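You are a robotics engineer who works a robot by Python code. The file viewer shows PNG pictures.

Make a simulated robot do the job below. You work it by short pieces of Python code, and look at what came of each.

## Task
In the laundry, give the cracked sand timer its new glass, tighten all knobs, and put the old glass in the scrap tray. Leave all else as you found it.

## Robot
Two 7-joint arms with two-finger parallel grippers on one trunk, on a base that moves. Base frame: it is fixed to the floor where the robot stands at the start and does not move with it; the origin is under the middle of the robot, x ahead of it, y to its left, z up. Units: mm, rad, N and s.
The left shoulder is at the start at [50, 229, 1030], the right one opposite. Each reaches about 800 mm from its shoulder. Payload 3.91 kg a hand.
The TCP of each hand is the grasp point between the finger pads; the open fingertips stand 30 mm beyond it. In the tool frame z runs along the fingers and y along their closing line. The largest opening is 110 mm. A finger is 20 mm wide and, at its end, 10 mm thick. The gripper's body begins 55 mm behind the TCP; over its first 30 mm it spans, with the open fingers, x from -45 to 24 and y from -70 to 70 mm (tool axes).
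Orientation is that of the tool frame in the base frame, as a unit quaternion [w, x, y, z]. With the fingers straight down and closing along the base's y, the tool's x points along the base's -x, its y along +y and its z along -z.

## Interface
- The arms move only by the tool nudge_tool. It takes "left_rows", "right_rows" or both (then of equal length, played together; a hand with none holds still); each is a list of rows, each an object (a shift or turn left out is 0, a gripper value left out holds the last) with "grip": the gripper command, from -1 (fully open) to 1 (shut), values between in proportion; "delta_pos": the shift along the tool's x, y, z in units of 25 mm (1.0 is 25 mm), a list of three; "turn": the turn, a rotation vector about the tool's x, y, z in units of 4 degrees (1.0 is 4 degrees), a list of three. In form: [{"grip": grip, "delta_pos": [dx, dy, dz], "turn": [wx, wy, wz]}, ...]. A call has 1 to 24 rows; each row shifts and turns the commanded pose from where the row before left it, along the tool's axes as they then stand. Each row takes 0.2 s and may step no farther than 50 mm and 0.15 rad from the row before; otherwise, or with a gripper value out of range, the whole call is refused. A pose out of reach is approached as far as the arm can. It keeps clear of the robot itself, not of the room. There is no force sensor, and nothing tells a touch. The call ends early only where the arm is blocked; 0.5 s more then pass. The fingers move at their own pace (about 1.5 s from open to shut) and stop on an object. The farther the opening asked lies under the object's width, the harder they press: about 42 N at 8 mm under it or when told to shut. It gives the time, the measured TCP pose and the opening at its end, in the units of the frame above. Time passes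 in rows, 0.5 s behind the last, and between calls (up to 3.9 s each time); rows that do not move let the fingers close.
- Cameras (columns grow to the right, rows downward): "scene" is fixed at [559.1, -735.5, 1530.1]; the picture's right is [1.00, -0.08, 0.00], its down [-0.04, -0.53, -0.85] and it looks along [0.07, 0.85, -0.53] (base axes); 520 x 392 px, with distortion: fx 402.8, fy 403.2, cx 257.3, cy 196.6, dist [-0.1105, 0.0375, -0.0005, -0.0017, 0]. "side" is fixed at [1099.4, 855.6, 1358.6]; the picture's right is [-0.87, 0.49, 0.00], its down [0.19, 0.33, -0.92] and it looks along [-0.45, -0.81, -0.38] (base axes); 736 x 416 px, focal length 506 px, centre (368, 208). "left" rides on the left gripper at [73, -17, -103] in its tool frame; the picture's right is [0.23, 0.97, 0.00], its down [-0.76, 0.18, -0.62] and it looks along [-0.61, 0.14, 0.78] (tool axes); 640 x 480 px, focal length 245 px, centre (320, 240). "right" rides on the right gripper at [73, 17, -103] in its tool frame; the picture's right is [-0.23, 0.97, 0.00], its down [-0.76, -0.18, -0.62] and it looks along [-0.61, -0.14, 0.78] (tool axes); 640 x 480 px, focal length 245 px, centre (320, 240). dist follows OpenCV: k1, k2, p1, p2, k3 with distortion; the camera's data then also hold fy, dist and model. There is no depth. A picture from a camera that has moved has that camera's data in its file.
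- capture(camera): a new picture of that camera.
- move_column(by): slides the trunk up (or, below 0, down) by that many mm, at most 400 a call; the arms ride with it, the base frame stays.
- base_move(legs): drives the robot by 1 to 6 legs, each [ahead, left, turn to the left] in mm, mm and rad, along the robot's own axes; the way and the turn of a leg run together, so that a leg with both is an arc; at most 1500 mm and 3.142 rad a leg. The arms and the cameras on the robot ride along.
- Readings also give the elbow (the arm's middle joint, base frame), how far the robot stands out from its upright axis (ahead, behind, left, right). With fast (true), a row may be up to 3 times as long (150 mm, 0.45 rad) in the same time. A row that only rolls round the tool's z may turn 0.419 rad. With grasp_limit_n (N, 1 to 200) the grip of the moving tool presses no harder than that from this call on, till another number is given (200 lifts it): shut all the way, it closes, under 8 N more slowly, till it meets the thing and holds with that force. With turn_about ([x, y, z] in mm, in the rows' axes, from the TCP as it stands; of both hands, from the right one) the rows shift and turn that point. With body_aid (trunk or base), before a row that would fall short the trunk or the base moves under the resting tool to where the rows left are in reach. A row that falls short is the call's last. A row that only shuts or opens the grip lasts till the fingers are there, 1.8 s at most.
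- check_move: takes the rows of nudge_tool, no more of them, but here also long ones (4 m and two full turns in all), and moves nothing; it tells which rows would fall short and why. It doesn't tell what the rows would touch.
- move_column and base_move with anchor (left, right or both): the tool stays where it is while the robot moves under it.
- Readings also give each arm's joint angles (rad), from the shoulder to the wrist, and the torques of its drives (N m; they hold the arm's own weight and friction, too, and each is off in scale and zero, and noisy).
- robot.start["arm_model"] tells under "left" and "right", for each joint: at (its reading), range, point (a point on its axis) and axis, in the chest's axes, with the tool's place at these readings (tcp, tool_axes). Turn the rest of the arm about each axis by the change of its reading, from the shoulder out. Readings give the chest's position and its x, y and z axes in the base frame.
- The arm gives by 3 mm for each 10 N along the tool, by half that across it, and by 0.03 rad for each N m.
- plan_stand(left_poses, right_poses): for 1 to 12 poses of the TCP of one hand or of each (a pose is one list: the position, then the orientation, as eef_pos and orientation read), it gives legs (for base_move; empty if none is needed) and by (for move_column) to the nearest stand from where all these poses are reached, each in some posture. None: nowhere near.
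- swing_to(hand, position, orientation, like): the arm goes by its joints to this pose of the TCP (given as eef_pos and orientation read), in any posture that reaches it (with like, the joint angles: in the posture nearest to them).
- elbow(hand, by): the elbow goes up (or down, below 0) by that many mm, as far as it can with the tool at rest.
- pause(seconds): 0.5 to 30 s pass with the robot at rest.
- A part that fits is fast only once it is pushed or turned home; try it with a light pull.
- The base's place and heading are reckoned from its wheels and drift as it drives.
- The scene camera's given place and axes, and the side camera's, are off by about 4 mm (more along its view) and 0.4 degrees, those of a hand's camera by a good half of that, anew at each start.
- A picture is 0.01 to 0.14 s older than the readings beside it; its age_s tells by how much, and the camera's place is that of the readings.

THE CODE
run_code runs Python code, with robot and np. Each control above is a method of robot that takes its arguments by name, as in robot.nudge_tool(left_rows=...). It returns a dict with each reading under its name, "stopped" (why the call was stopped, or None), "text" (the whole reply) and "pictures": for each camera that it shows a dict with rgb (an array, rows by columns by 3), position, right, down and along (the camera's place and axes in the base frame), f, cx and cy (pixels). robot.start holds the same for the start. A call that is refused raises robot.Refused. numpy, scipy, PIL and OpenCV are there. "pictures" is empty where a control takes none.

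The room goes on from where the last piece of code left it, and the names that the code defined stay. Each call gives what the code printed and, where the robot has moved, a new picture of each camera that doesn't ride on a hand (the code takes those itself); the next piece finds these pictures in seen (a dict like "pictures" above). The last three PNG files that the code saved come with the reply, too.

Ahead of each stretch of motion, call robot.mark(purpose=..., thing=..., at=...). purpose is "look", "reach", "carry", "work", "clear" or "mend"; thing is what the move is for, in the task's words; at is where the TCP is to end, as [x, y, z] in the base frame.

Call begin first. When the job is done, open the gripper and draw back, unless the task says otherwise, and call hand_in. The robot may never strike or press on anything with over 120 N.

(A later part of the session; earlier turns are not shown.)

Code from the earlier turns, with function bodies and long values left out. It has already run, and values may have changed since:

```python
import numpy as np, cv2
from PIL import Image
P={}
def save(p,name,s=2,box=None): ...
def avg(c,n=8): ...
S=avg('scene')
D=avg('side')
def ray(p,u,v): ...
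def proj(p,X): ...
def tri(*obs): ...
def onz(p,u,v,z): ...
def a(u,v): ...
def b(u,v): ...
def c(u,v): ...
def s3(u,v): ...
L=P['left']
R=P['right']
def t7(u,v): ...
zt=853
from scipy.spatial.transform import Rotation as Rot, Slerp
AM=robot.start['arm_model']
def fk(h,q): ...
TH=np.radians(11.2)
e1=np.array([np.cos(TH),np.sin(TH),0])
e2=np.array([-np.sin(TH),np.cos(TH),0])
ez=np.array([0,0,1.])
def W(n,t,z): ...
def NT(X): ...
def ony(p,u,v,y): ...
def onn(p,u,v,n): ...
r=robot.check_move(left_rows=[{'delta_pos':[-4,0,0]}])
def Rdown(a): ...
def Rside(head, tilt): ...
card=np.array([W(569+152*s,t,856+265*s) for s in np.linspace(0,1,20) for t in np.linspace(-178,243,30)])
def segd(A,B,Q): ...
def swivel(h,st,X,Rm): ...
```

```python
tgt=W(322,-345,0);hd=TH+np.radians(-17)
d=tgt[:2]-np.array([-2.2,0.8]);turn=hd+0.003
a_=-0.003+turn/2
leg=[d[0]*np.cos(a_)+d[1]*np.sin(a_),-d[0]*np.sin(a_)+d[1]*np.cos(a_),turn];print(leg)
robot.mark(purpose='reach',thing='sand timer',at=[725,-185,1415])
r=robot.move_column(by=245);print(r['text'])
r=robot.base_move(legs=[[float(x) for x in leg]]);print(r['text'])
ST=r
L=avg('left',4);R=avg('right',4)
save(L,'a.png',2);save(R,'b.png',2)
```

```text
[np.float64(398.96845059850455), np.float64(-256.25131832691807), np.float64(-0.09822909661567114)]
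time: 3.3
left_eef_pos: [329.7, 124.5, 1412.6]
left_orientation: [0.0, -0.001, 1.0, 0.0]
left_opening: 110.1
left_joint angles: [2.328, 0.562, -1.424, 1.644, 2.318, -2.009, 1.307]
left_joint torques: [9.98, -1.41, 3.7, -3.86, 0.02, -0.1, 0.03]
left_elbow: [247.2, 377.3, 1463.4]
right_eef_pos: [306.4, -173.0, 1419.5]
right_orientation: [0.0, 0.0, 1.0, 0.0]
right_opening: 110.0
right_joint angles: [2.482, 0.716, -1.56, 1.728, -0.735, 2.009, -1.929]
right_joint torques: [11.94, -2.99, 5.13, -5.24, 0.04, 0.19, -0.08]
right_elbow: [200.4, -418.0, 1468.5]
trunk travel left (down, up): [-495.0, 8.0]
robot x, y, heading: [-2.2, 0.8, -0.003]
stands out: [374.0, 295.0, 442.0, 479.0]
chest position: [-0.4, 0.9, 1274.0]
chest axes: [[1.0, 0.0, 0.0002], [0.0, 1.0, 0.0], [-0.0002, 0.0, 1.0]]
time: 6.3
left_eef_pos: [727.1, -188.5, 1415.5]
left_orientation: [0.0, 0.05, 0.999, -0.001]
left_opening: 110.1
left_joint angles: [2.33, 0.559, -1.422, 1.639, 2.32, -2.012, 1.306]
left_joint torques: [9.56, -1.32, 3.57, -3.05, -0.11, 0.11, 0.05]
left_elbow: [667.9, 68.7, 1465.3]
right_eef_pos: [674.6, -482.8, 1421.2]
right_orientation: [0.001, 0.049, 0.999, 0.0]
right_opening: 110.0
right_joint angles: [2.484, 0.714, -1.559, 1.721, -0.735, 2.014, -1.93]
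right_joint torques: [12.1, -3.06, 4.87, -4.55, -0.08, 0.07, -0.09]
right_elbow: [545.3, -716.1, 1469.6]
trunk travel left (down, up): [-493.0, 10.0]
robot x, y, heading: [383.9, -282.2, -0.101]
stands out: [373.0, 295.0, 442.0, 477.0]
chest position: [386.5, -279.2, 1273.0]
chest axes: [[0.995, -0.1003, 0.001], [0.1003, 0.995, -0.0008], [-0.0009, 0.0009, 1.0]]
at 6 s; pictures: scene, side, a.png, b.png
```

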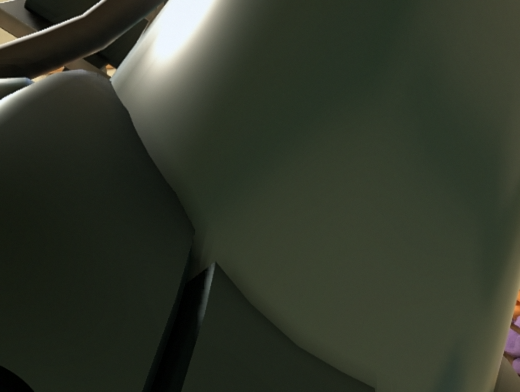

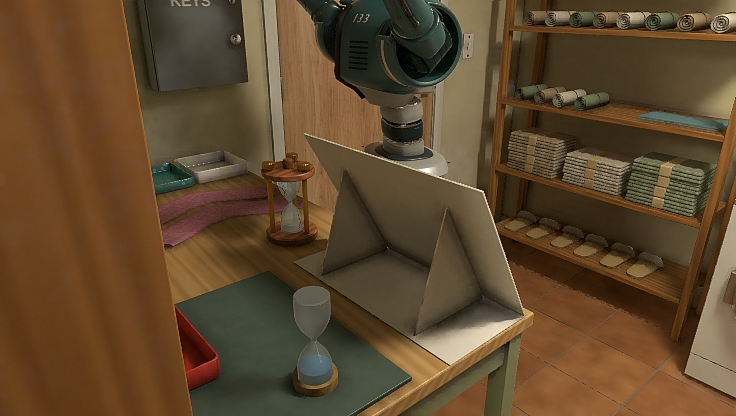

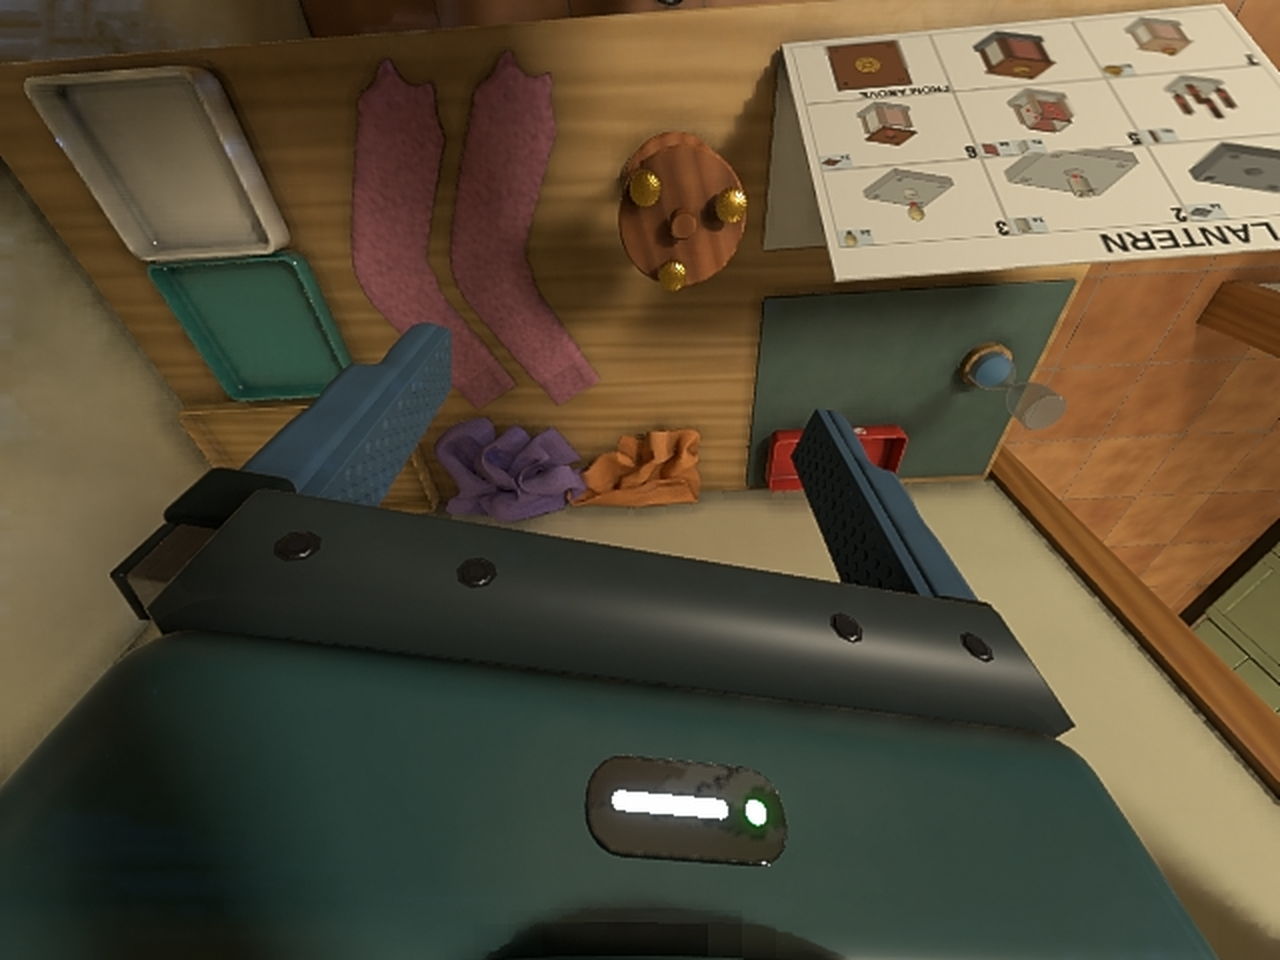

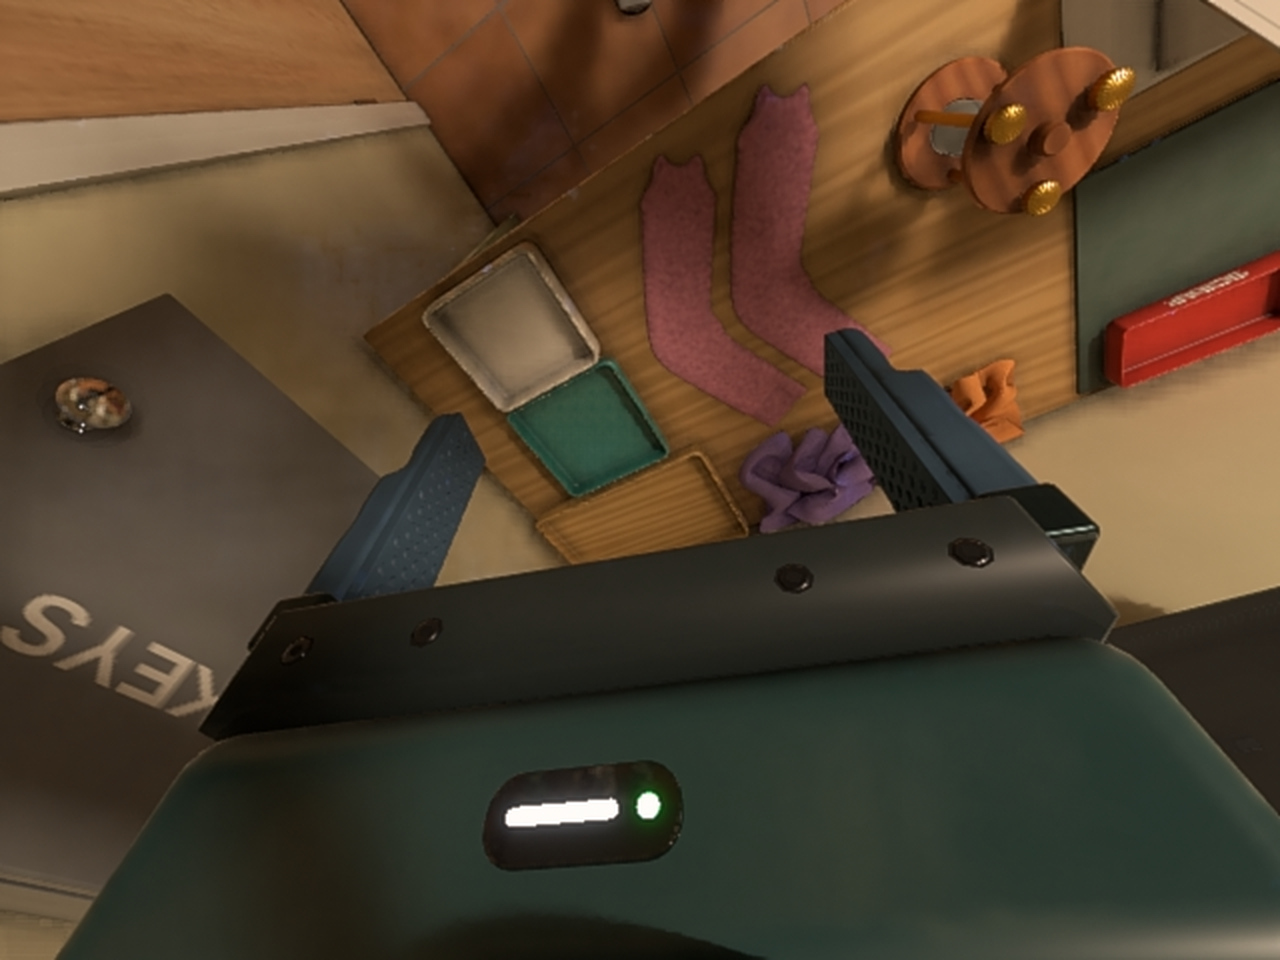

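```python
L0=L;R0=R
save(L,'a.png',10,(295,55,390,155));save(R,'b.png',8,(435,15,575,120));save(L,'c.png',8,(370,130,550,255))
```

```text
at 6 s; pictures: a.png, b.png, c.png
```

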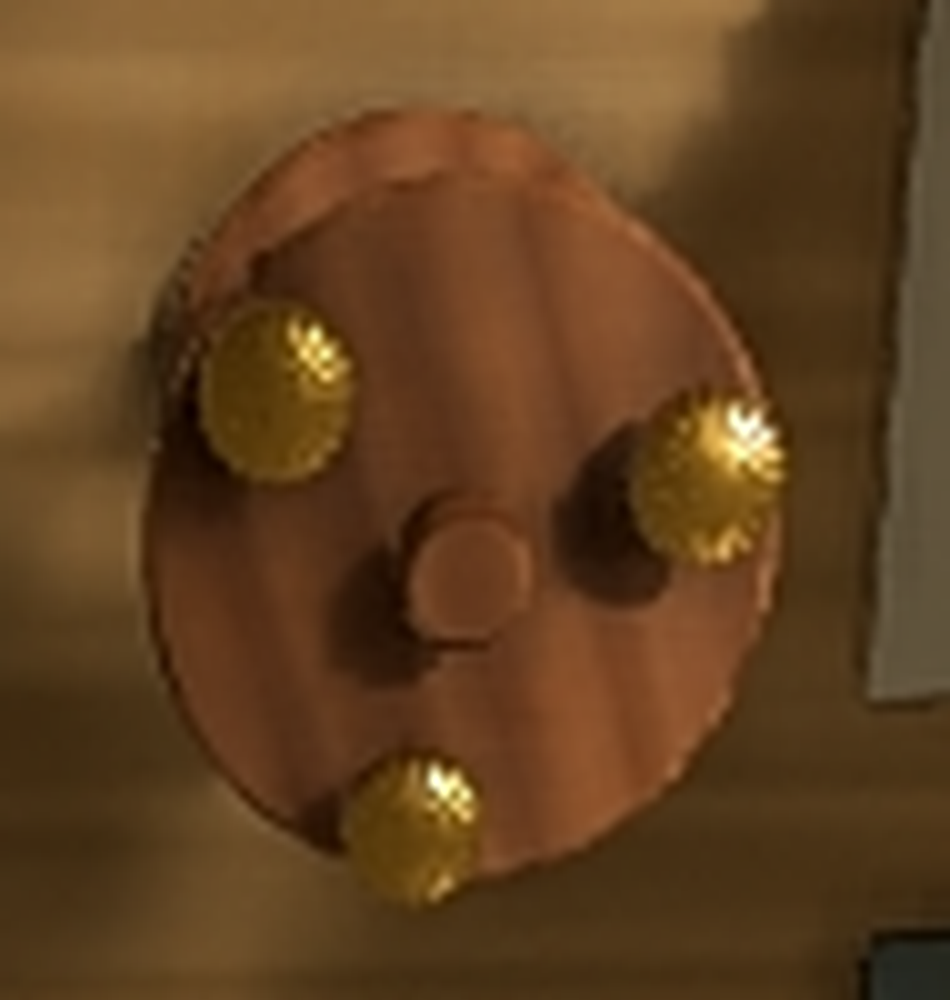

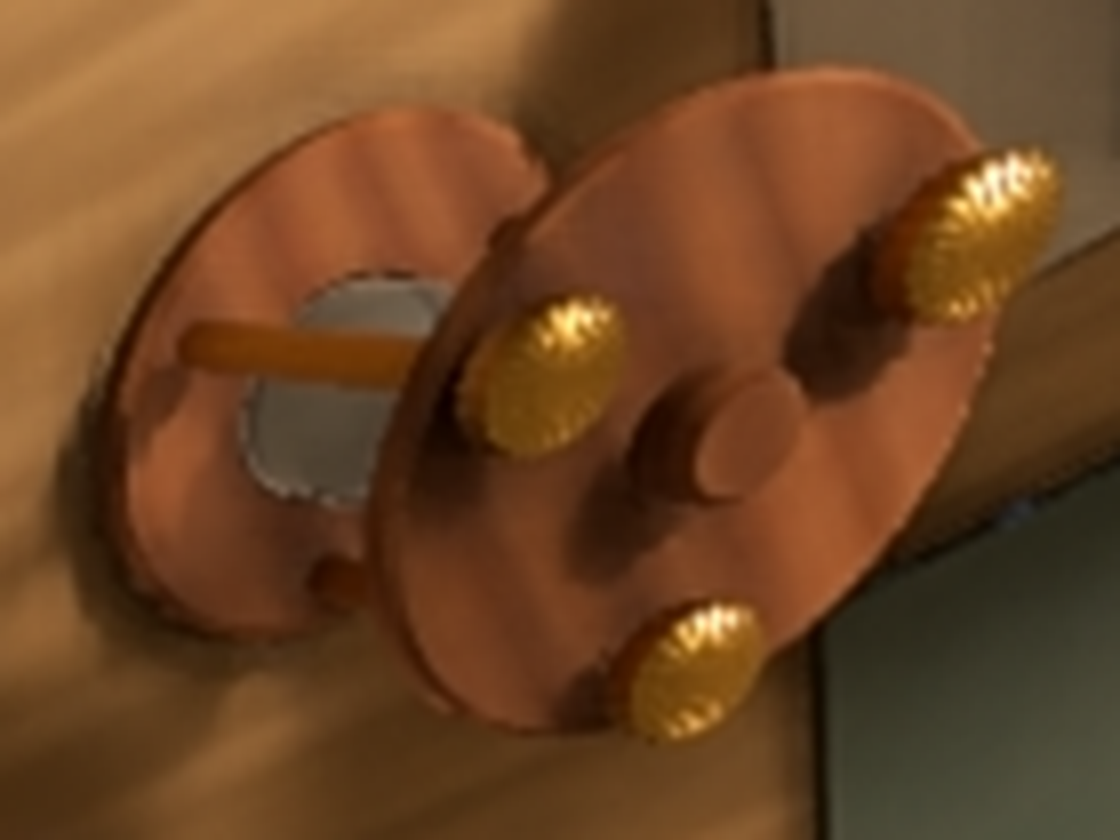

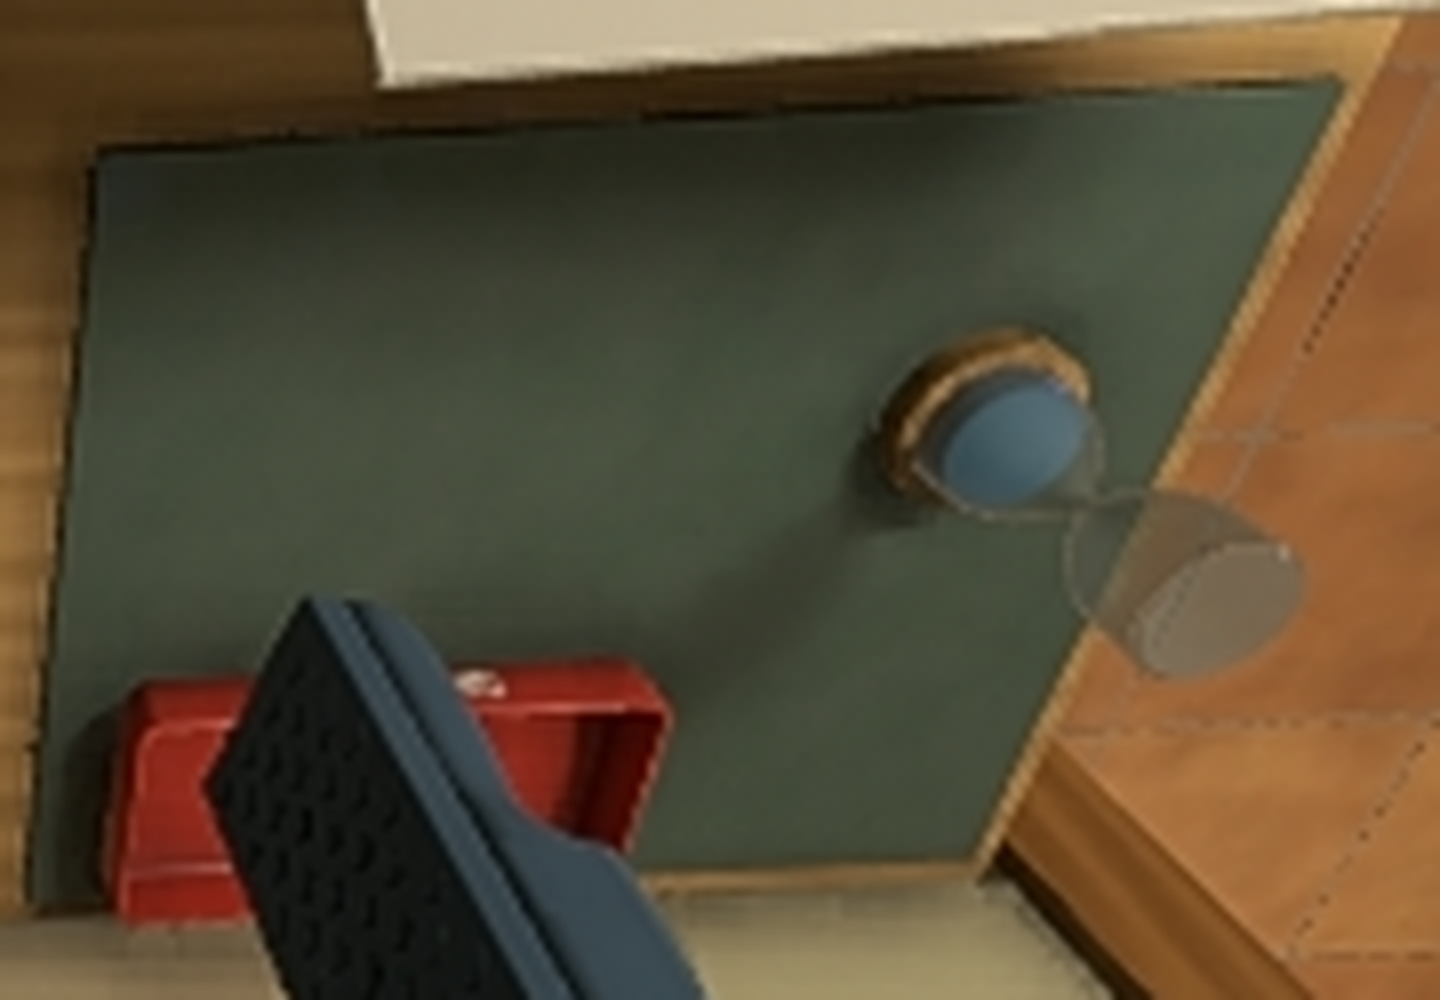

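```python
def l(u,v):return (L0,295+u/10,55+v/10)
def rr(u,v):return (R0,435+u/8,15+v/8)
K={}
for nm,x,y in [('A',l(708,482),rr(985,238)),('B',l(414,832),rr(695,675)),('C',l(277,398),rr(550,378)),('H',l(468,578),rr(752,436))]:
    X,e=tri(x,y);K[nm]=X;print(nm,X,e,NT(X))
print('mat corner',tri((L0,370+98/8,130+150/8),(R0,1076/2,176/2)),tri((L0,370+30/8,130+912/8),(R0,1079/2,393/2)))
print('card corner',NT(onz(L0,370+383/8,130+85/8,1121)), NT(onz(L0,783/2,46/2,856)))
print('new top',NT(onz(L0,370+1220/8,130+610/8,1000)), onz(L0,370+1220/8,130+610/8,1000))
print('socks',[NT(onz(L0,u/2,v/2,855)) for u,v in [(552,75),(557,140),(527,250),(560,330),(598,380)]])
print('orange',[NT(onz(L0,u/2,v/2,860)) for u,v in [(620,440),(698,430)]])
print('edge',[NT(onz(L0,u/2,v/2,853)) for u,v in [(300,40),(750,10)]])
```

```text
A [ 721.6 -109.1 1038.6] [0.7, 0.7] [ 686.7 -247.2 1038.6]
B [ 786.1 -149.6 1037.6] [1.0, 1.0] [ 742.1 -299.4 1037.6]
C [ 719.1 -184.8 1035.9] [0.7, 0.7] [ 669.5 -321.  1035.9]
H [ 741.4 -147.8 1041.2] [0.8, 0.8] [ 698.6 -289.  1041.2]
mat corner (array([841.7,  -7.9, 863.9]), [2.3, 2.3]) (array([1162.5,   56.4,  860.7]), [2.8, 2.8])
card corner [ 729.  -175.5 1121. ] [ 577.1 -174.3  856. ]
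new top [ 941.3  150.2 1000. ] [ 894.2  330.2 1000. ]
socks [array([ 583.9, -412. ,  855. ]), array([ 639.6, -416.4,  855. ]), array([ 750.2, -473.7,  855. ]), array([ 855.6, -449.8,  855. ]), array([ 935.2, -406.2,  855. ])]
orange [array([1041. , -382.9,  860. ]), array([1030. , -257.5,  860. ])]
edge [array([ 539.8, -662. ,  853. ]), array([ 548.1, -209.1,  853. ])]
at 6 s; pictures: none, as the robot has not moved
```

```python
def q2R(q):return Rot.from_quat([q[1],q[2],q[3],q[0]]).as_matrix()
def R2q(Rm):
    x,y,z,w=Rot.from_matrix(Rm).as_quat();return [w,x,y,z]
def meas(h):return np.array(ST[h+'_eef_pos'],float),q2R(ST[h+'_orientation'])
CMD={h:meas(h) for h in ['left','right']}
def G(op):return float(np.clip(1-op/55.,-1,1))
def mkrows(start,poses,grips=None):
    p,Rm=start;rows=[]
    for i,(p2,R2) in enumerate(poses):
        row={'delta_pos':[float(x) for x in Rm.T@(p2-p)/25],'turn':[float(x) for x in Rot.from_matrix(Rm.T@R2).as_rotvec()/np.radians(4)]}
        if grips is not None and grips[i] is not None: row['grip']=grips[i]
        rows.append(row);p,Rm=p2,R2
    return rows
def ease(n,k=0.25):
    s=(np.arange(n)+.5)/n;v=np.minimum(1,np.minimum(s,1-s)/k+0.15);return np.cumsum(v)/v.sum()
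def line(a,b,n,k=0.25):
    sl=Slerp([0,1],Rot.from_matrix([a[1],b[1]]))
    return [(a[0]+(b[0]-a[0])*s,sl(min(s,1)).as_matrix()) for s in ease(n,k)]
def head(Rm):return np.degrees(np.arctan2(Rm[:,0]@e2,Rm[:,0]@e1))
def report(hs=('left','right')):
    print('t',ST['time'],'stopped',ST['stopped'],'chest',ST['chest position'])
    for h in hs:
        p,Rm=meas(h)
        print(' ',h,'NT',NT(p),'err',NT(p-CMD[h][0]),'rot',np.degrees(Rot.from_matrix(CMD[h][1].T@Rm).as_rotvec()).round(2),'hd %.1f'%head(Rm),'op',ST[h+'_opening'],'elb',NT(np.array(ST[h+'_elbow'])))
        print('    q',ST[h+'_joint angles'],'tq',ST[h+'_joint torques'])
LOG=[]
def go(left=None,right=None,lg=None,rg=None,check=False,quiet=False,**kw):
    global ST
    args={}
    if left: args['left_rows']=mkrows(CMD['left'],left,lg)
    if right: args['right_rows']=mkrows(CMD['right'],right,rg)
    if check:
        t=robot.check_move(**args)['text'];print(t);return t
    ST=robot.nudge_tool(**args,**kw);LOG.append(ST)
    if left: CMD['left']=left[-1]
    if right: CMD['right']=right[-1]
    if ST['stopped']: print(ST['text'])
    if not quiet: report()
    return ST
def steps(start,poses):
    rows=mkrows(start,poses);return max(np.linalg.norm(r['delta_pos'])*25 for r in rows),max(np.linalg.norm(r['turn'])*np.radians(4) for r in rows)
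C0=(K['A']+K['B']+K['C'])/3;print(NT(C0))
Rh=Rside(106.7,15)
mid=(K['B']+K['C'])/2;mid[2]=935
Phold=mid-Rh[:,2]*12
Ppre=Phold-Rh[:,2]*70
n=22
rp=line(CMD['right'],(Ppre,Rh),n)
shift=-36*(e1*np.cos(np.radians(106.7))+e2*np.sin(np.radians(106.7)))
h0=head(CMD['left'][1]);PA=K['A']+shift;PA[2]=1180
lp=[(CMD['left'][0]+(PA-CMD['left'][0])*s,Rdown(h0-145*s)) for s in ease(n,0.15)]
print(steps(CMD['right'],rp),steps(CMD['left'],lp))
go(lp,rp,check=True)
```

```text
[ 699.4 -289.2 1037.4]
(np.float64(29.830002375864456), np.float64(0.08840483909173216)) (np.float64(12.25473480736585), np.float64(0.12893933102968808))
every row is in reach
at 6 s; pictures: scene, side
```

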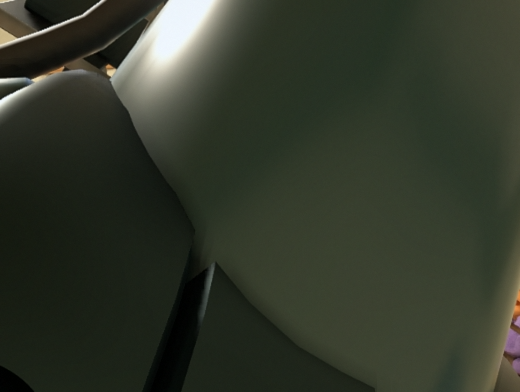

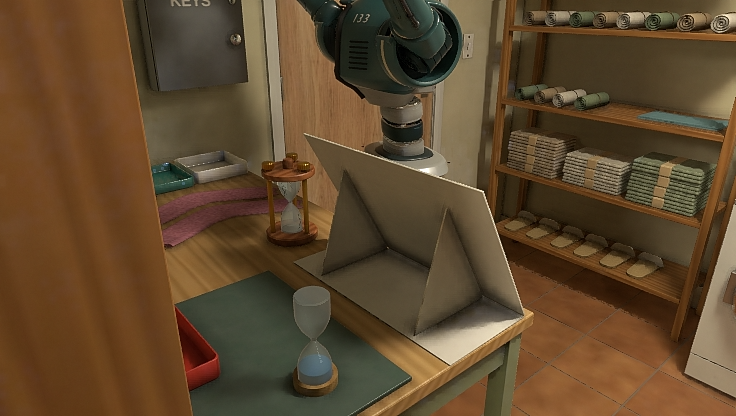

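```python
robot.mark(purpose='reach',thing='sand timer (posts to steady it, and first knob)',at=[float(x) for x in Ppre])
go(lp,rp,lg=[G(110-(110-36)*min(1,(i+1)/12)) for i in range(n)],rg=[-1]*n)
L1=avg('left',4);R1=avg('right',4)
save(L1,'a.png',2);save(R1,'b.png',2)
```

```text
t 11.1 stopped None chest [387.9, -280.7, 1273.9]
  left NT [ 697.  -282.  1179.6] err [-0.  -0.3 -0.4] rot [ 0.06 -0.22  0.2 ] hd 17.9 op 36.5 elb [ 705.5   13.  1314.4]
    q [1.735, 0.894, -1.395, 2.222, 1.845, -1.747, -1.173] tq [9.54, -1.59, 4.42, -1.55, -0.16, 0.05, 0.09]
  right NT [ 730.  -388.7  955.7] err [ 1.5 -2.6 -0.5] rot [-0.27  0.04  0.14] hd 106.2 op 110.0 elb [ 559.1 -709.9 1140.1]
    q [1.138, 0.225, -1.775, 1.075, -0.346, 1.127, -1.951] tq [20.94, -0.84, 6.64, 2.08, 0.52, 0.29, -0.11]
at 11 s; pictures: scene, side, a.png, b.png
```

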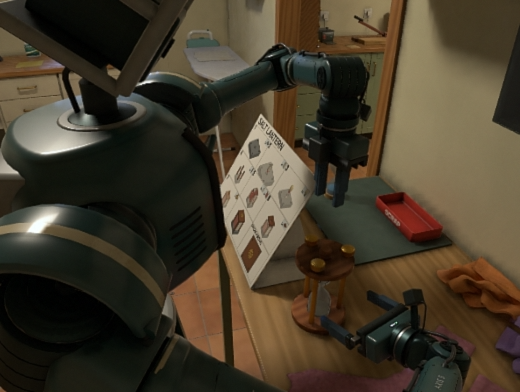

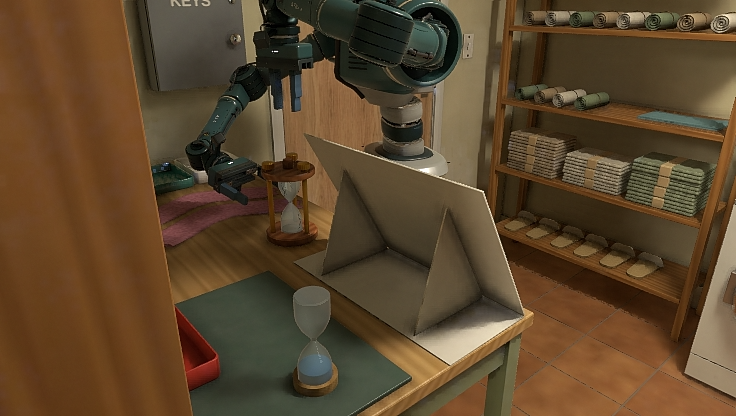

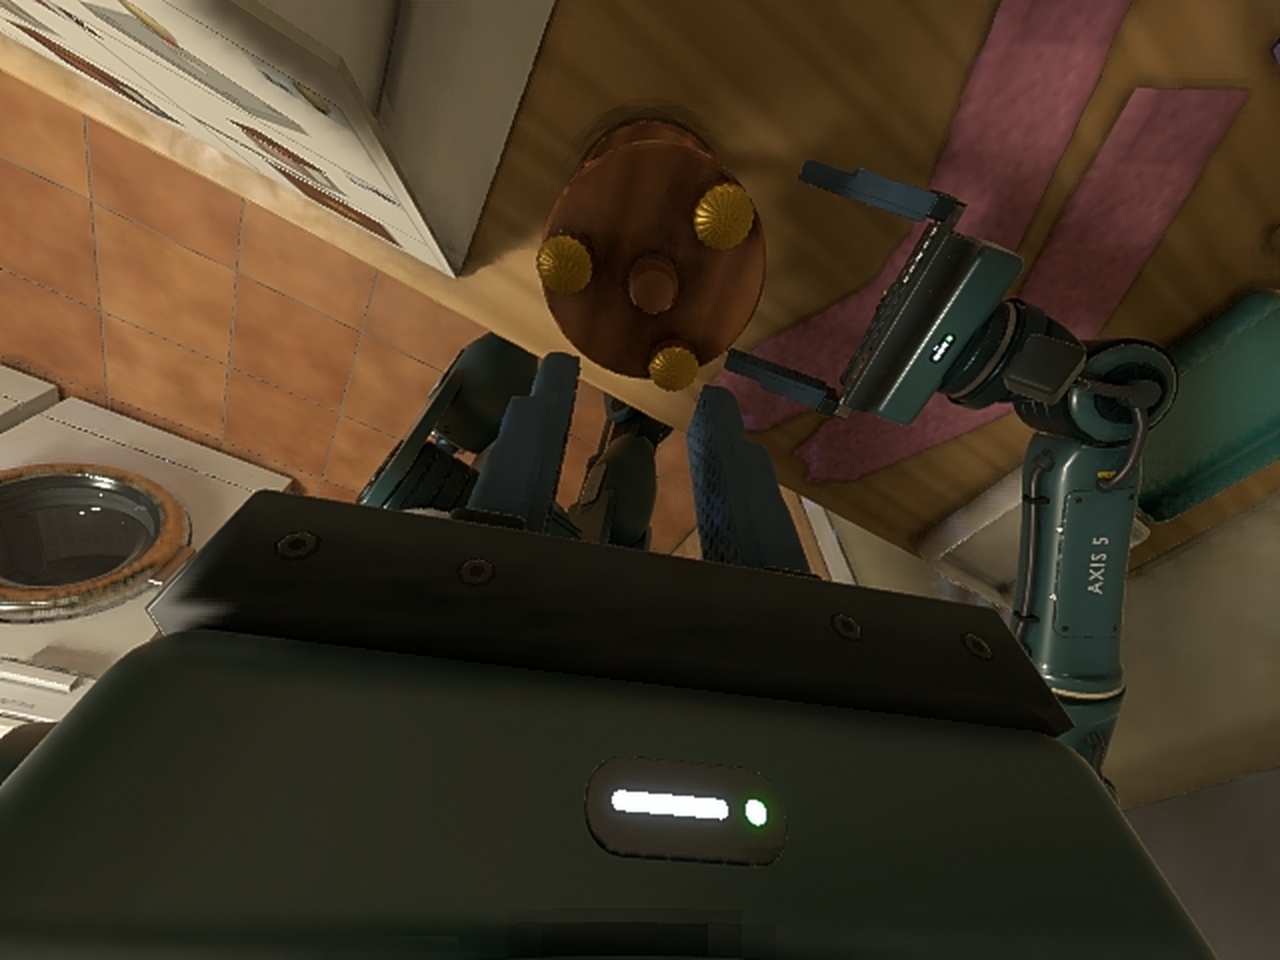

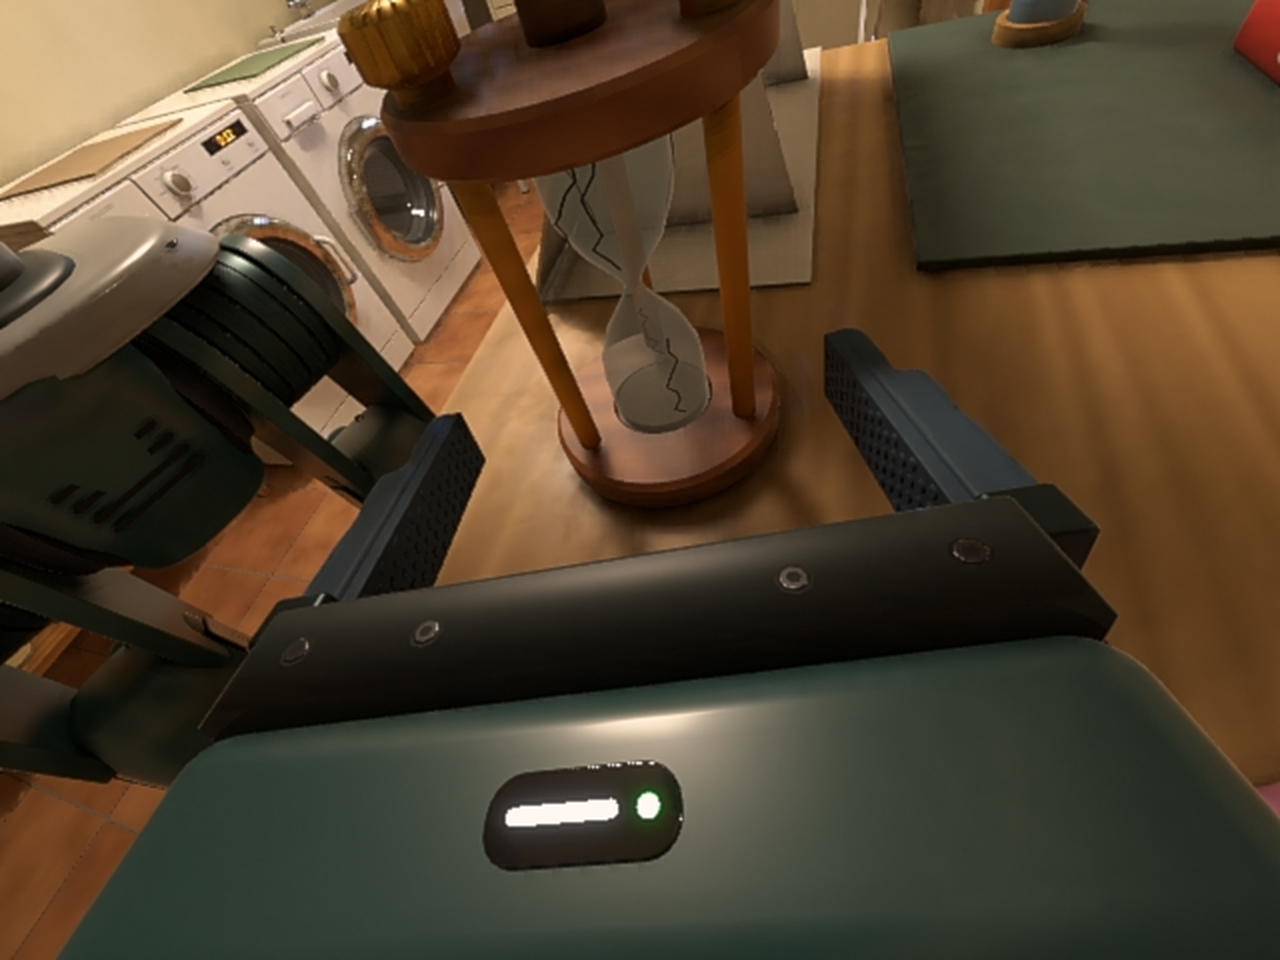

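```python
r=robot.capture(camera='right');print(r['text'])
def circ(c,rad,n=72):
    a=np.linspace(0,2*np.pi,n);return np.array(c)+rad*np.stack([np.cos(a),np.sin(a),0*a],1)
def overlay(p,curves,name,s=3,box=None,gain=1.0):
    box=box or (0,0,p['rgb'].shape[1],p['rgb'].shape[0])
    im=Image.fromarray(np.clip(p['rgb']*float(gain),0,255).astype(np.uint8)).crop(box);im=np.array(im.resize((int(im.width*s),int(im.height*s)),Image.BICUBIC))
    for cu in curves:
        uv=(proj(p,cu)-box[:2])*s
        for u,v in uv:
            if abs(u)<1e4 and abs(v)<1e4: cv2.circle(im,(int(round(u)),int(round(v))),1,(0,255,255),-1)
    Image.fromarray(im).save(name)
def at(X,z):return np.array([X[0],X[1],z],float)
cur=[circ(at(C0,1018),58),circ(at(C0,1006),58),circ(at(C0,868),58),circ(at(C0,868),24),circ(at(C0,1041),10)]
for k in 'ABC': cur+=[circ(at(K[k],1036),13),circ(at(K[k],868),4.5),np.array([at(K[k],z) for z in range(868,1006,4)])]
overlay(R1,cur,'a.png',4,(150,0,430,270));overlay(L1,cur,'b.png',7,(250,45,410,210),1.6)
```

```text
taken
at 11 s; pictures: a.png, b.png
```

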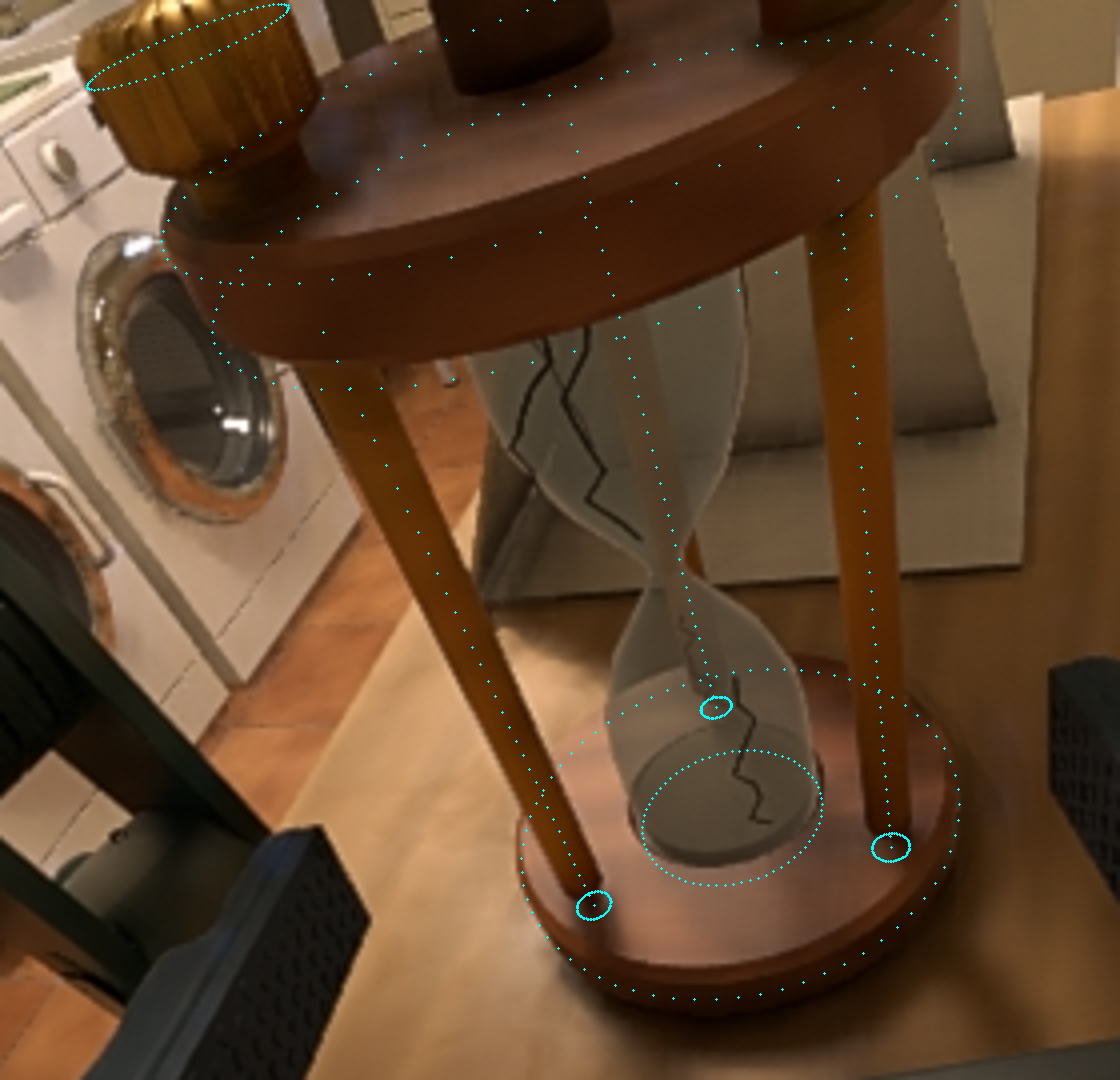

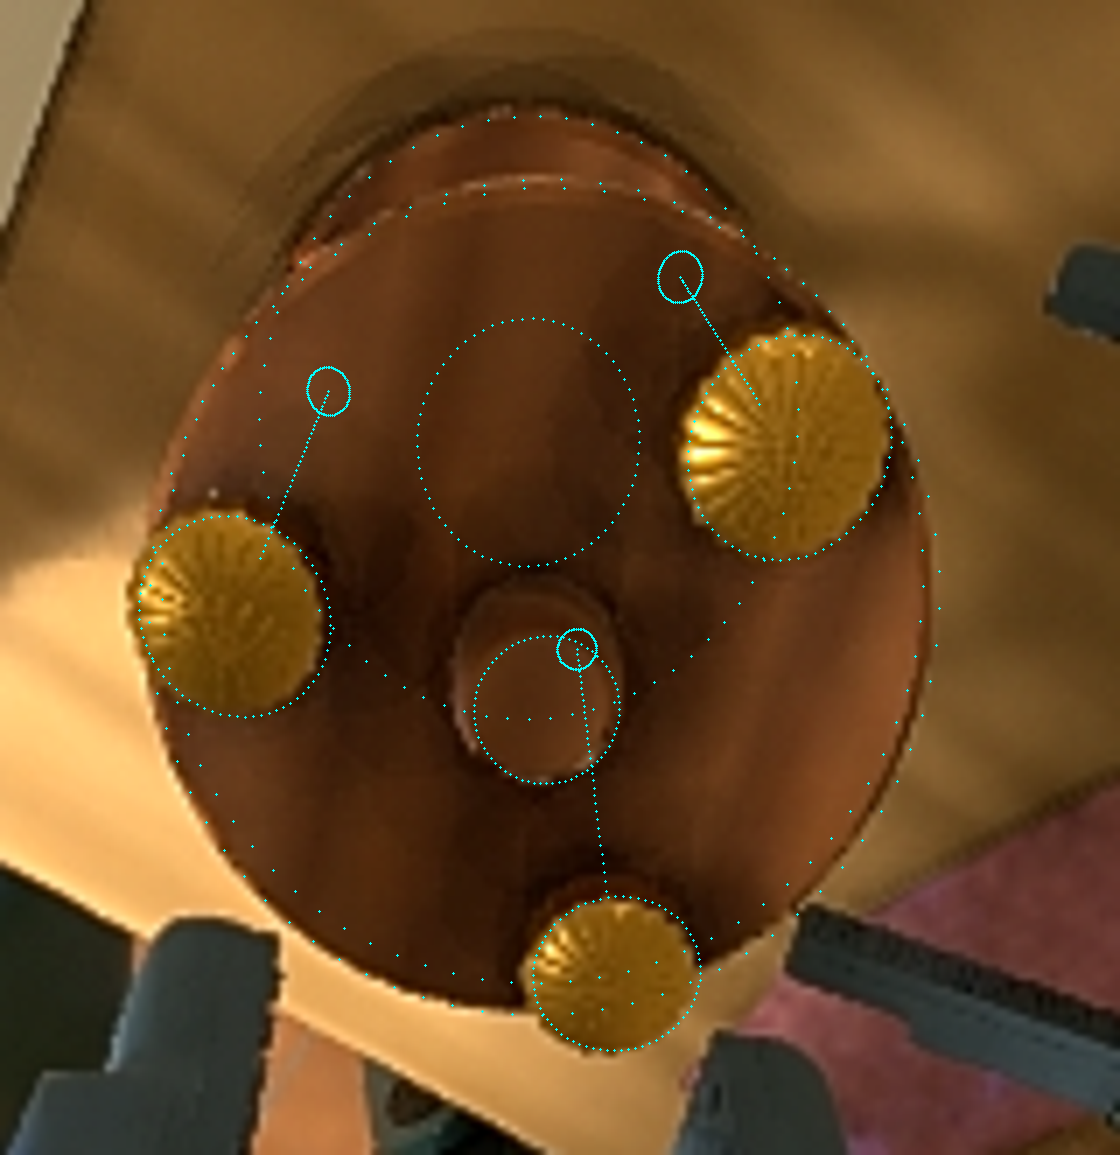

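```python
print(r.keys())
for h,p in [('left',L0),('right',R0)]: pass
def campose(h,p):
    pos,Rm=meas(h);return (Rm.T@(p['position']-pos)).round(2),(Rm.T@p['right']).round(4),(Rm.T@p['along']).round(4)
print(campose('right',R1),campose('left',L1))
robot.mark(purpose='reach',thing='sand timer (steady it by two posts)',at=[float(x) for x in Phold])
rp=line(CMD['right'],(Phold,Rh),7)
go(right=rp,rg=[-1]*7)
R2=avg('right',2);save(R2,'a.png',2)
L2=avg('left',2);save(L2,'b.png',2)
print(campose('right',R2))
```

```text
dict_keys(['stopped', 'text', 'taken', 'pictures'])
(array([  73.34,   16.11, -102.54]), array([-2.282e-01,  9.736e-01,  6.000e-04]), array([-0.6088, -0.1433,  0.7803])) (array([  74.3 ,  -17.15, -102.37]), array([2.260e-01, 9.742e-01, 6.000e-04]), array([-0.6088,  0.1407,  0.7808]))
t 12.7 stopped None chest [387.9, -280.8, 1274.0]
  left NT [ 697.1 -282.2 1179.7] err [ 0.1 -0.5 -0.3] rot [ 0.17 -0.19  0.09] hd 18.0 op 36.5 elb [ 705.5   13.  1314.4]
    q [1.735, 0.894, -1.395, 2.22, 1.845, -1.747, -1.171] tq [9.82, -1.0, 4.4, -1.31, -0.09, -0.01, 0.05]
  right NT [ 709.2 -322.6  938.7] err [ 0.1 -1.3  0.6] rot [-0.16 -0.07  0.15] hd 106.1 op 110.0 elb [ 563.7 -680.7 1127.1]
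    q [1.089, 0.112, -1.806, 1.084, -0.349, 0.993, -1.948] tq [19.42, -1.93, 6.87, 2.39, 0.47, 0.32, -0.09]
(array([  72.24,   15.2 , -103.38]), array([-0.2277,  0.9737, -0.0013]), array([-0.6069, -0.1408,  0.7822]))
at 13 s; pictures: scene, side, a.png, b.png
```

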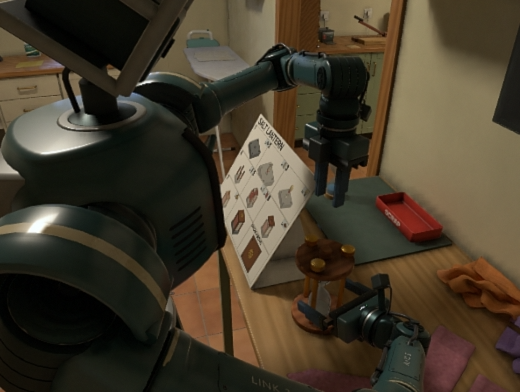

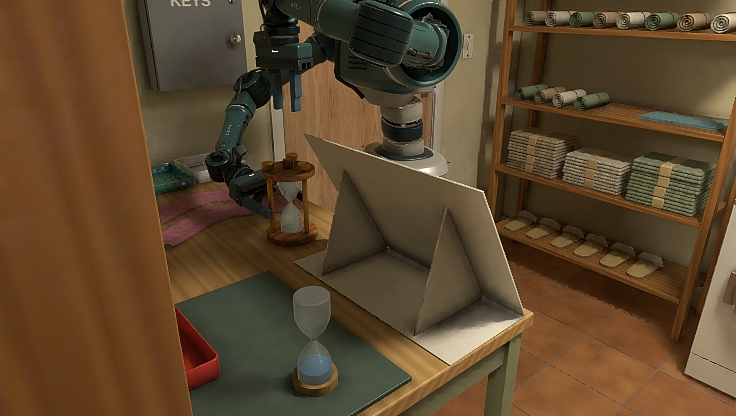

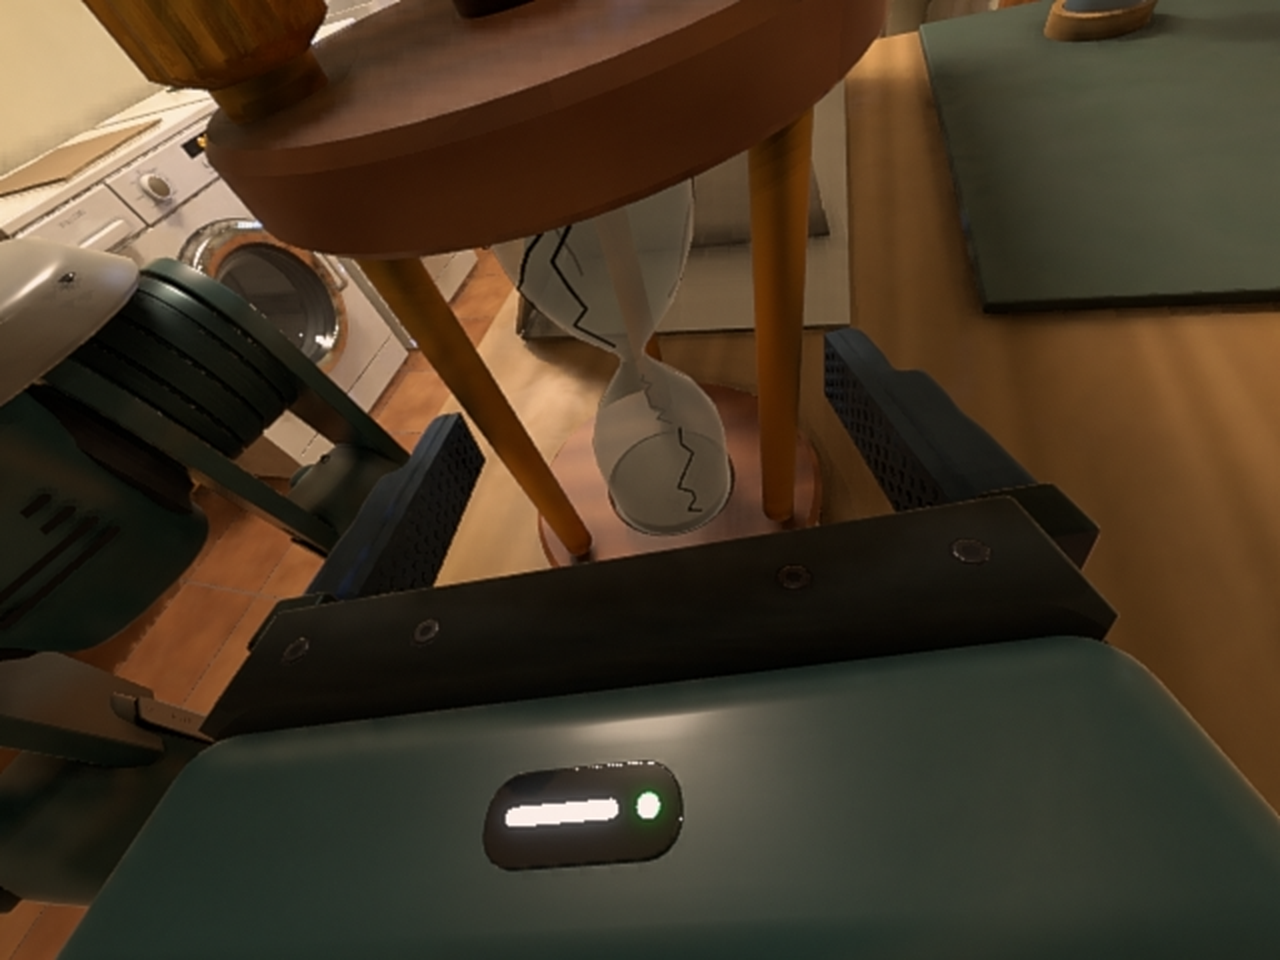

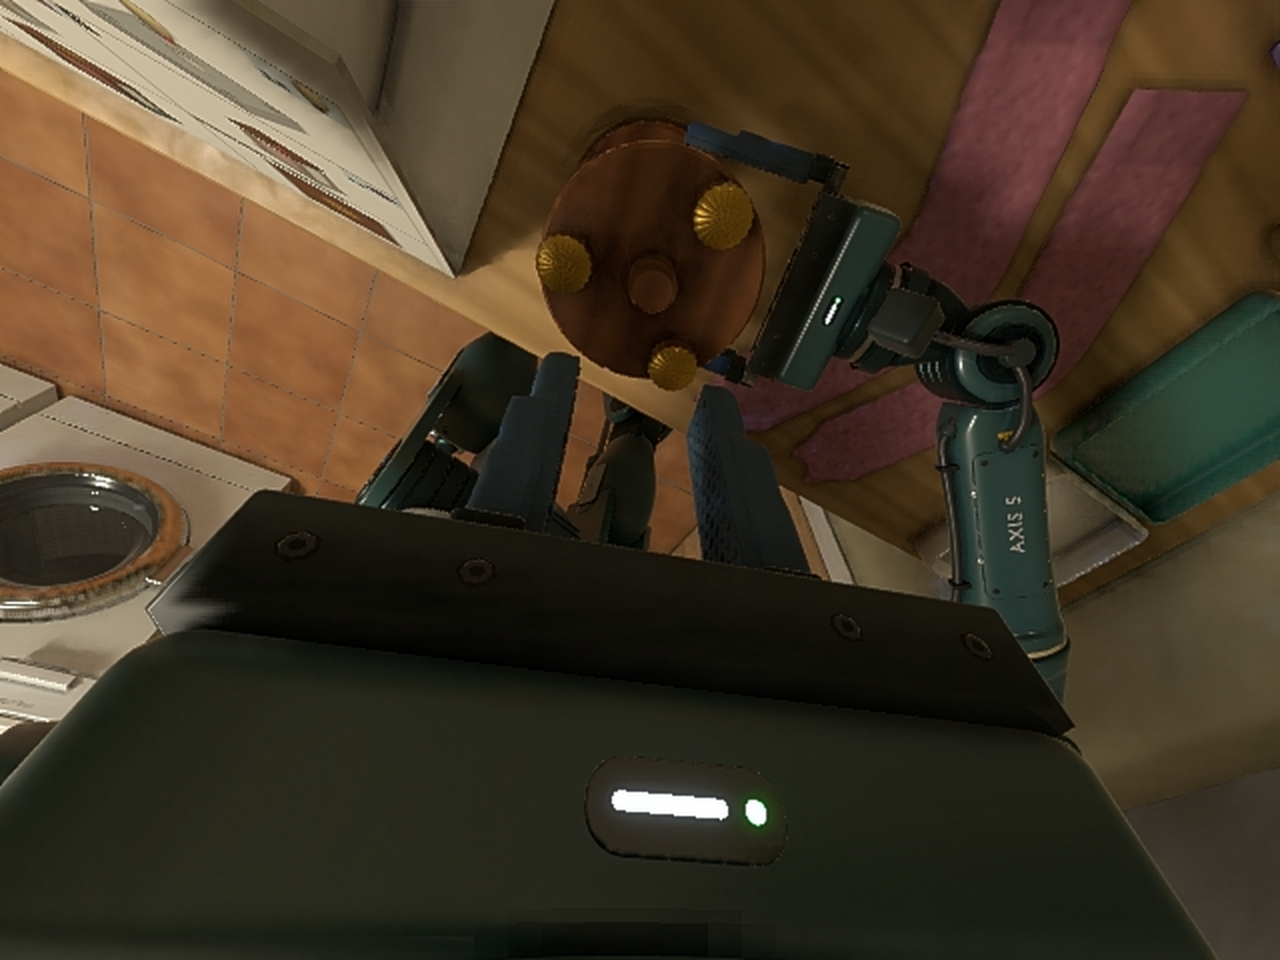

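```python
go(right=[CMD['right']],rg=[G(70)],quiet=True)
report(['right'])
robot.mark(purpose='carry',thing='sand timer (36 mm clear of the card)',at=[float(x) for x in Phold+shift])
go(right=line(CMD['right'],(Phold+shift*0.17,Rh),2),quiet=True);report(['right'])
L3=avg('left',2)
overlay(L3,cur,'b.png',7,(250,45,410,210),1.6)
R3=avg('right',2);save(R3,'a.png',2)
```

```text
t 14.1 stopped None chest [388.1, -280.8, 1274.0]
  right NT [ 709.7 -322.8  938.7] err [ 0.6 -1.5  0.6] rot [-0.27  0.04  0.14] hd 106.2 op 86.7 elb [ 563.7 -680.7 1127.1]
    q [1.089, 0.112, -1.805, 1.084, -0.351, 0.991, -1.948] tq [18.23, -2.79, 5.97, 3.68, 0.38, 0.7, -0.09]
t 14.8 stopped None chest [387.7, -280.8, 1274.0]
  right NT [ 709.8 -327.1  938. ] err [-1.1  0.1 -0.1] rot [-0.16 -0.07  0.15] hd 106.1 op 86.7 elb [ 559.1 -678.5 1127.1]
    q [1.091, 0.119, -1.803, 1.08, -0.351, 1.005, -1.951] tq [19.86, -0.69, 7.05, 1.26, 0.47, 0.24, -0.17]
at 15 s; pictures: scene, side, b.png, a.png
```

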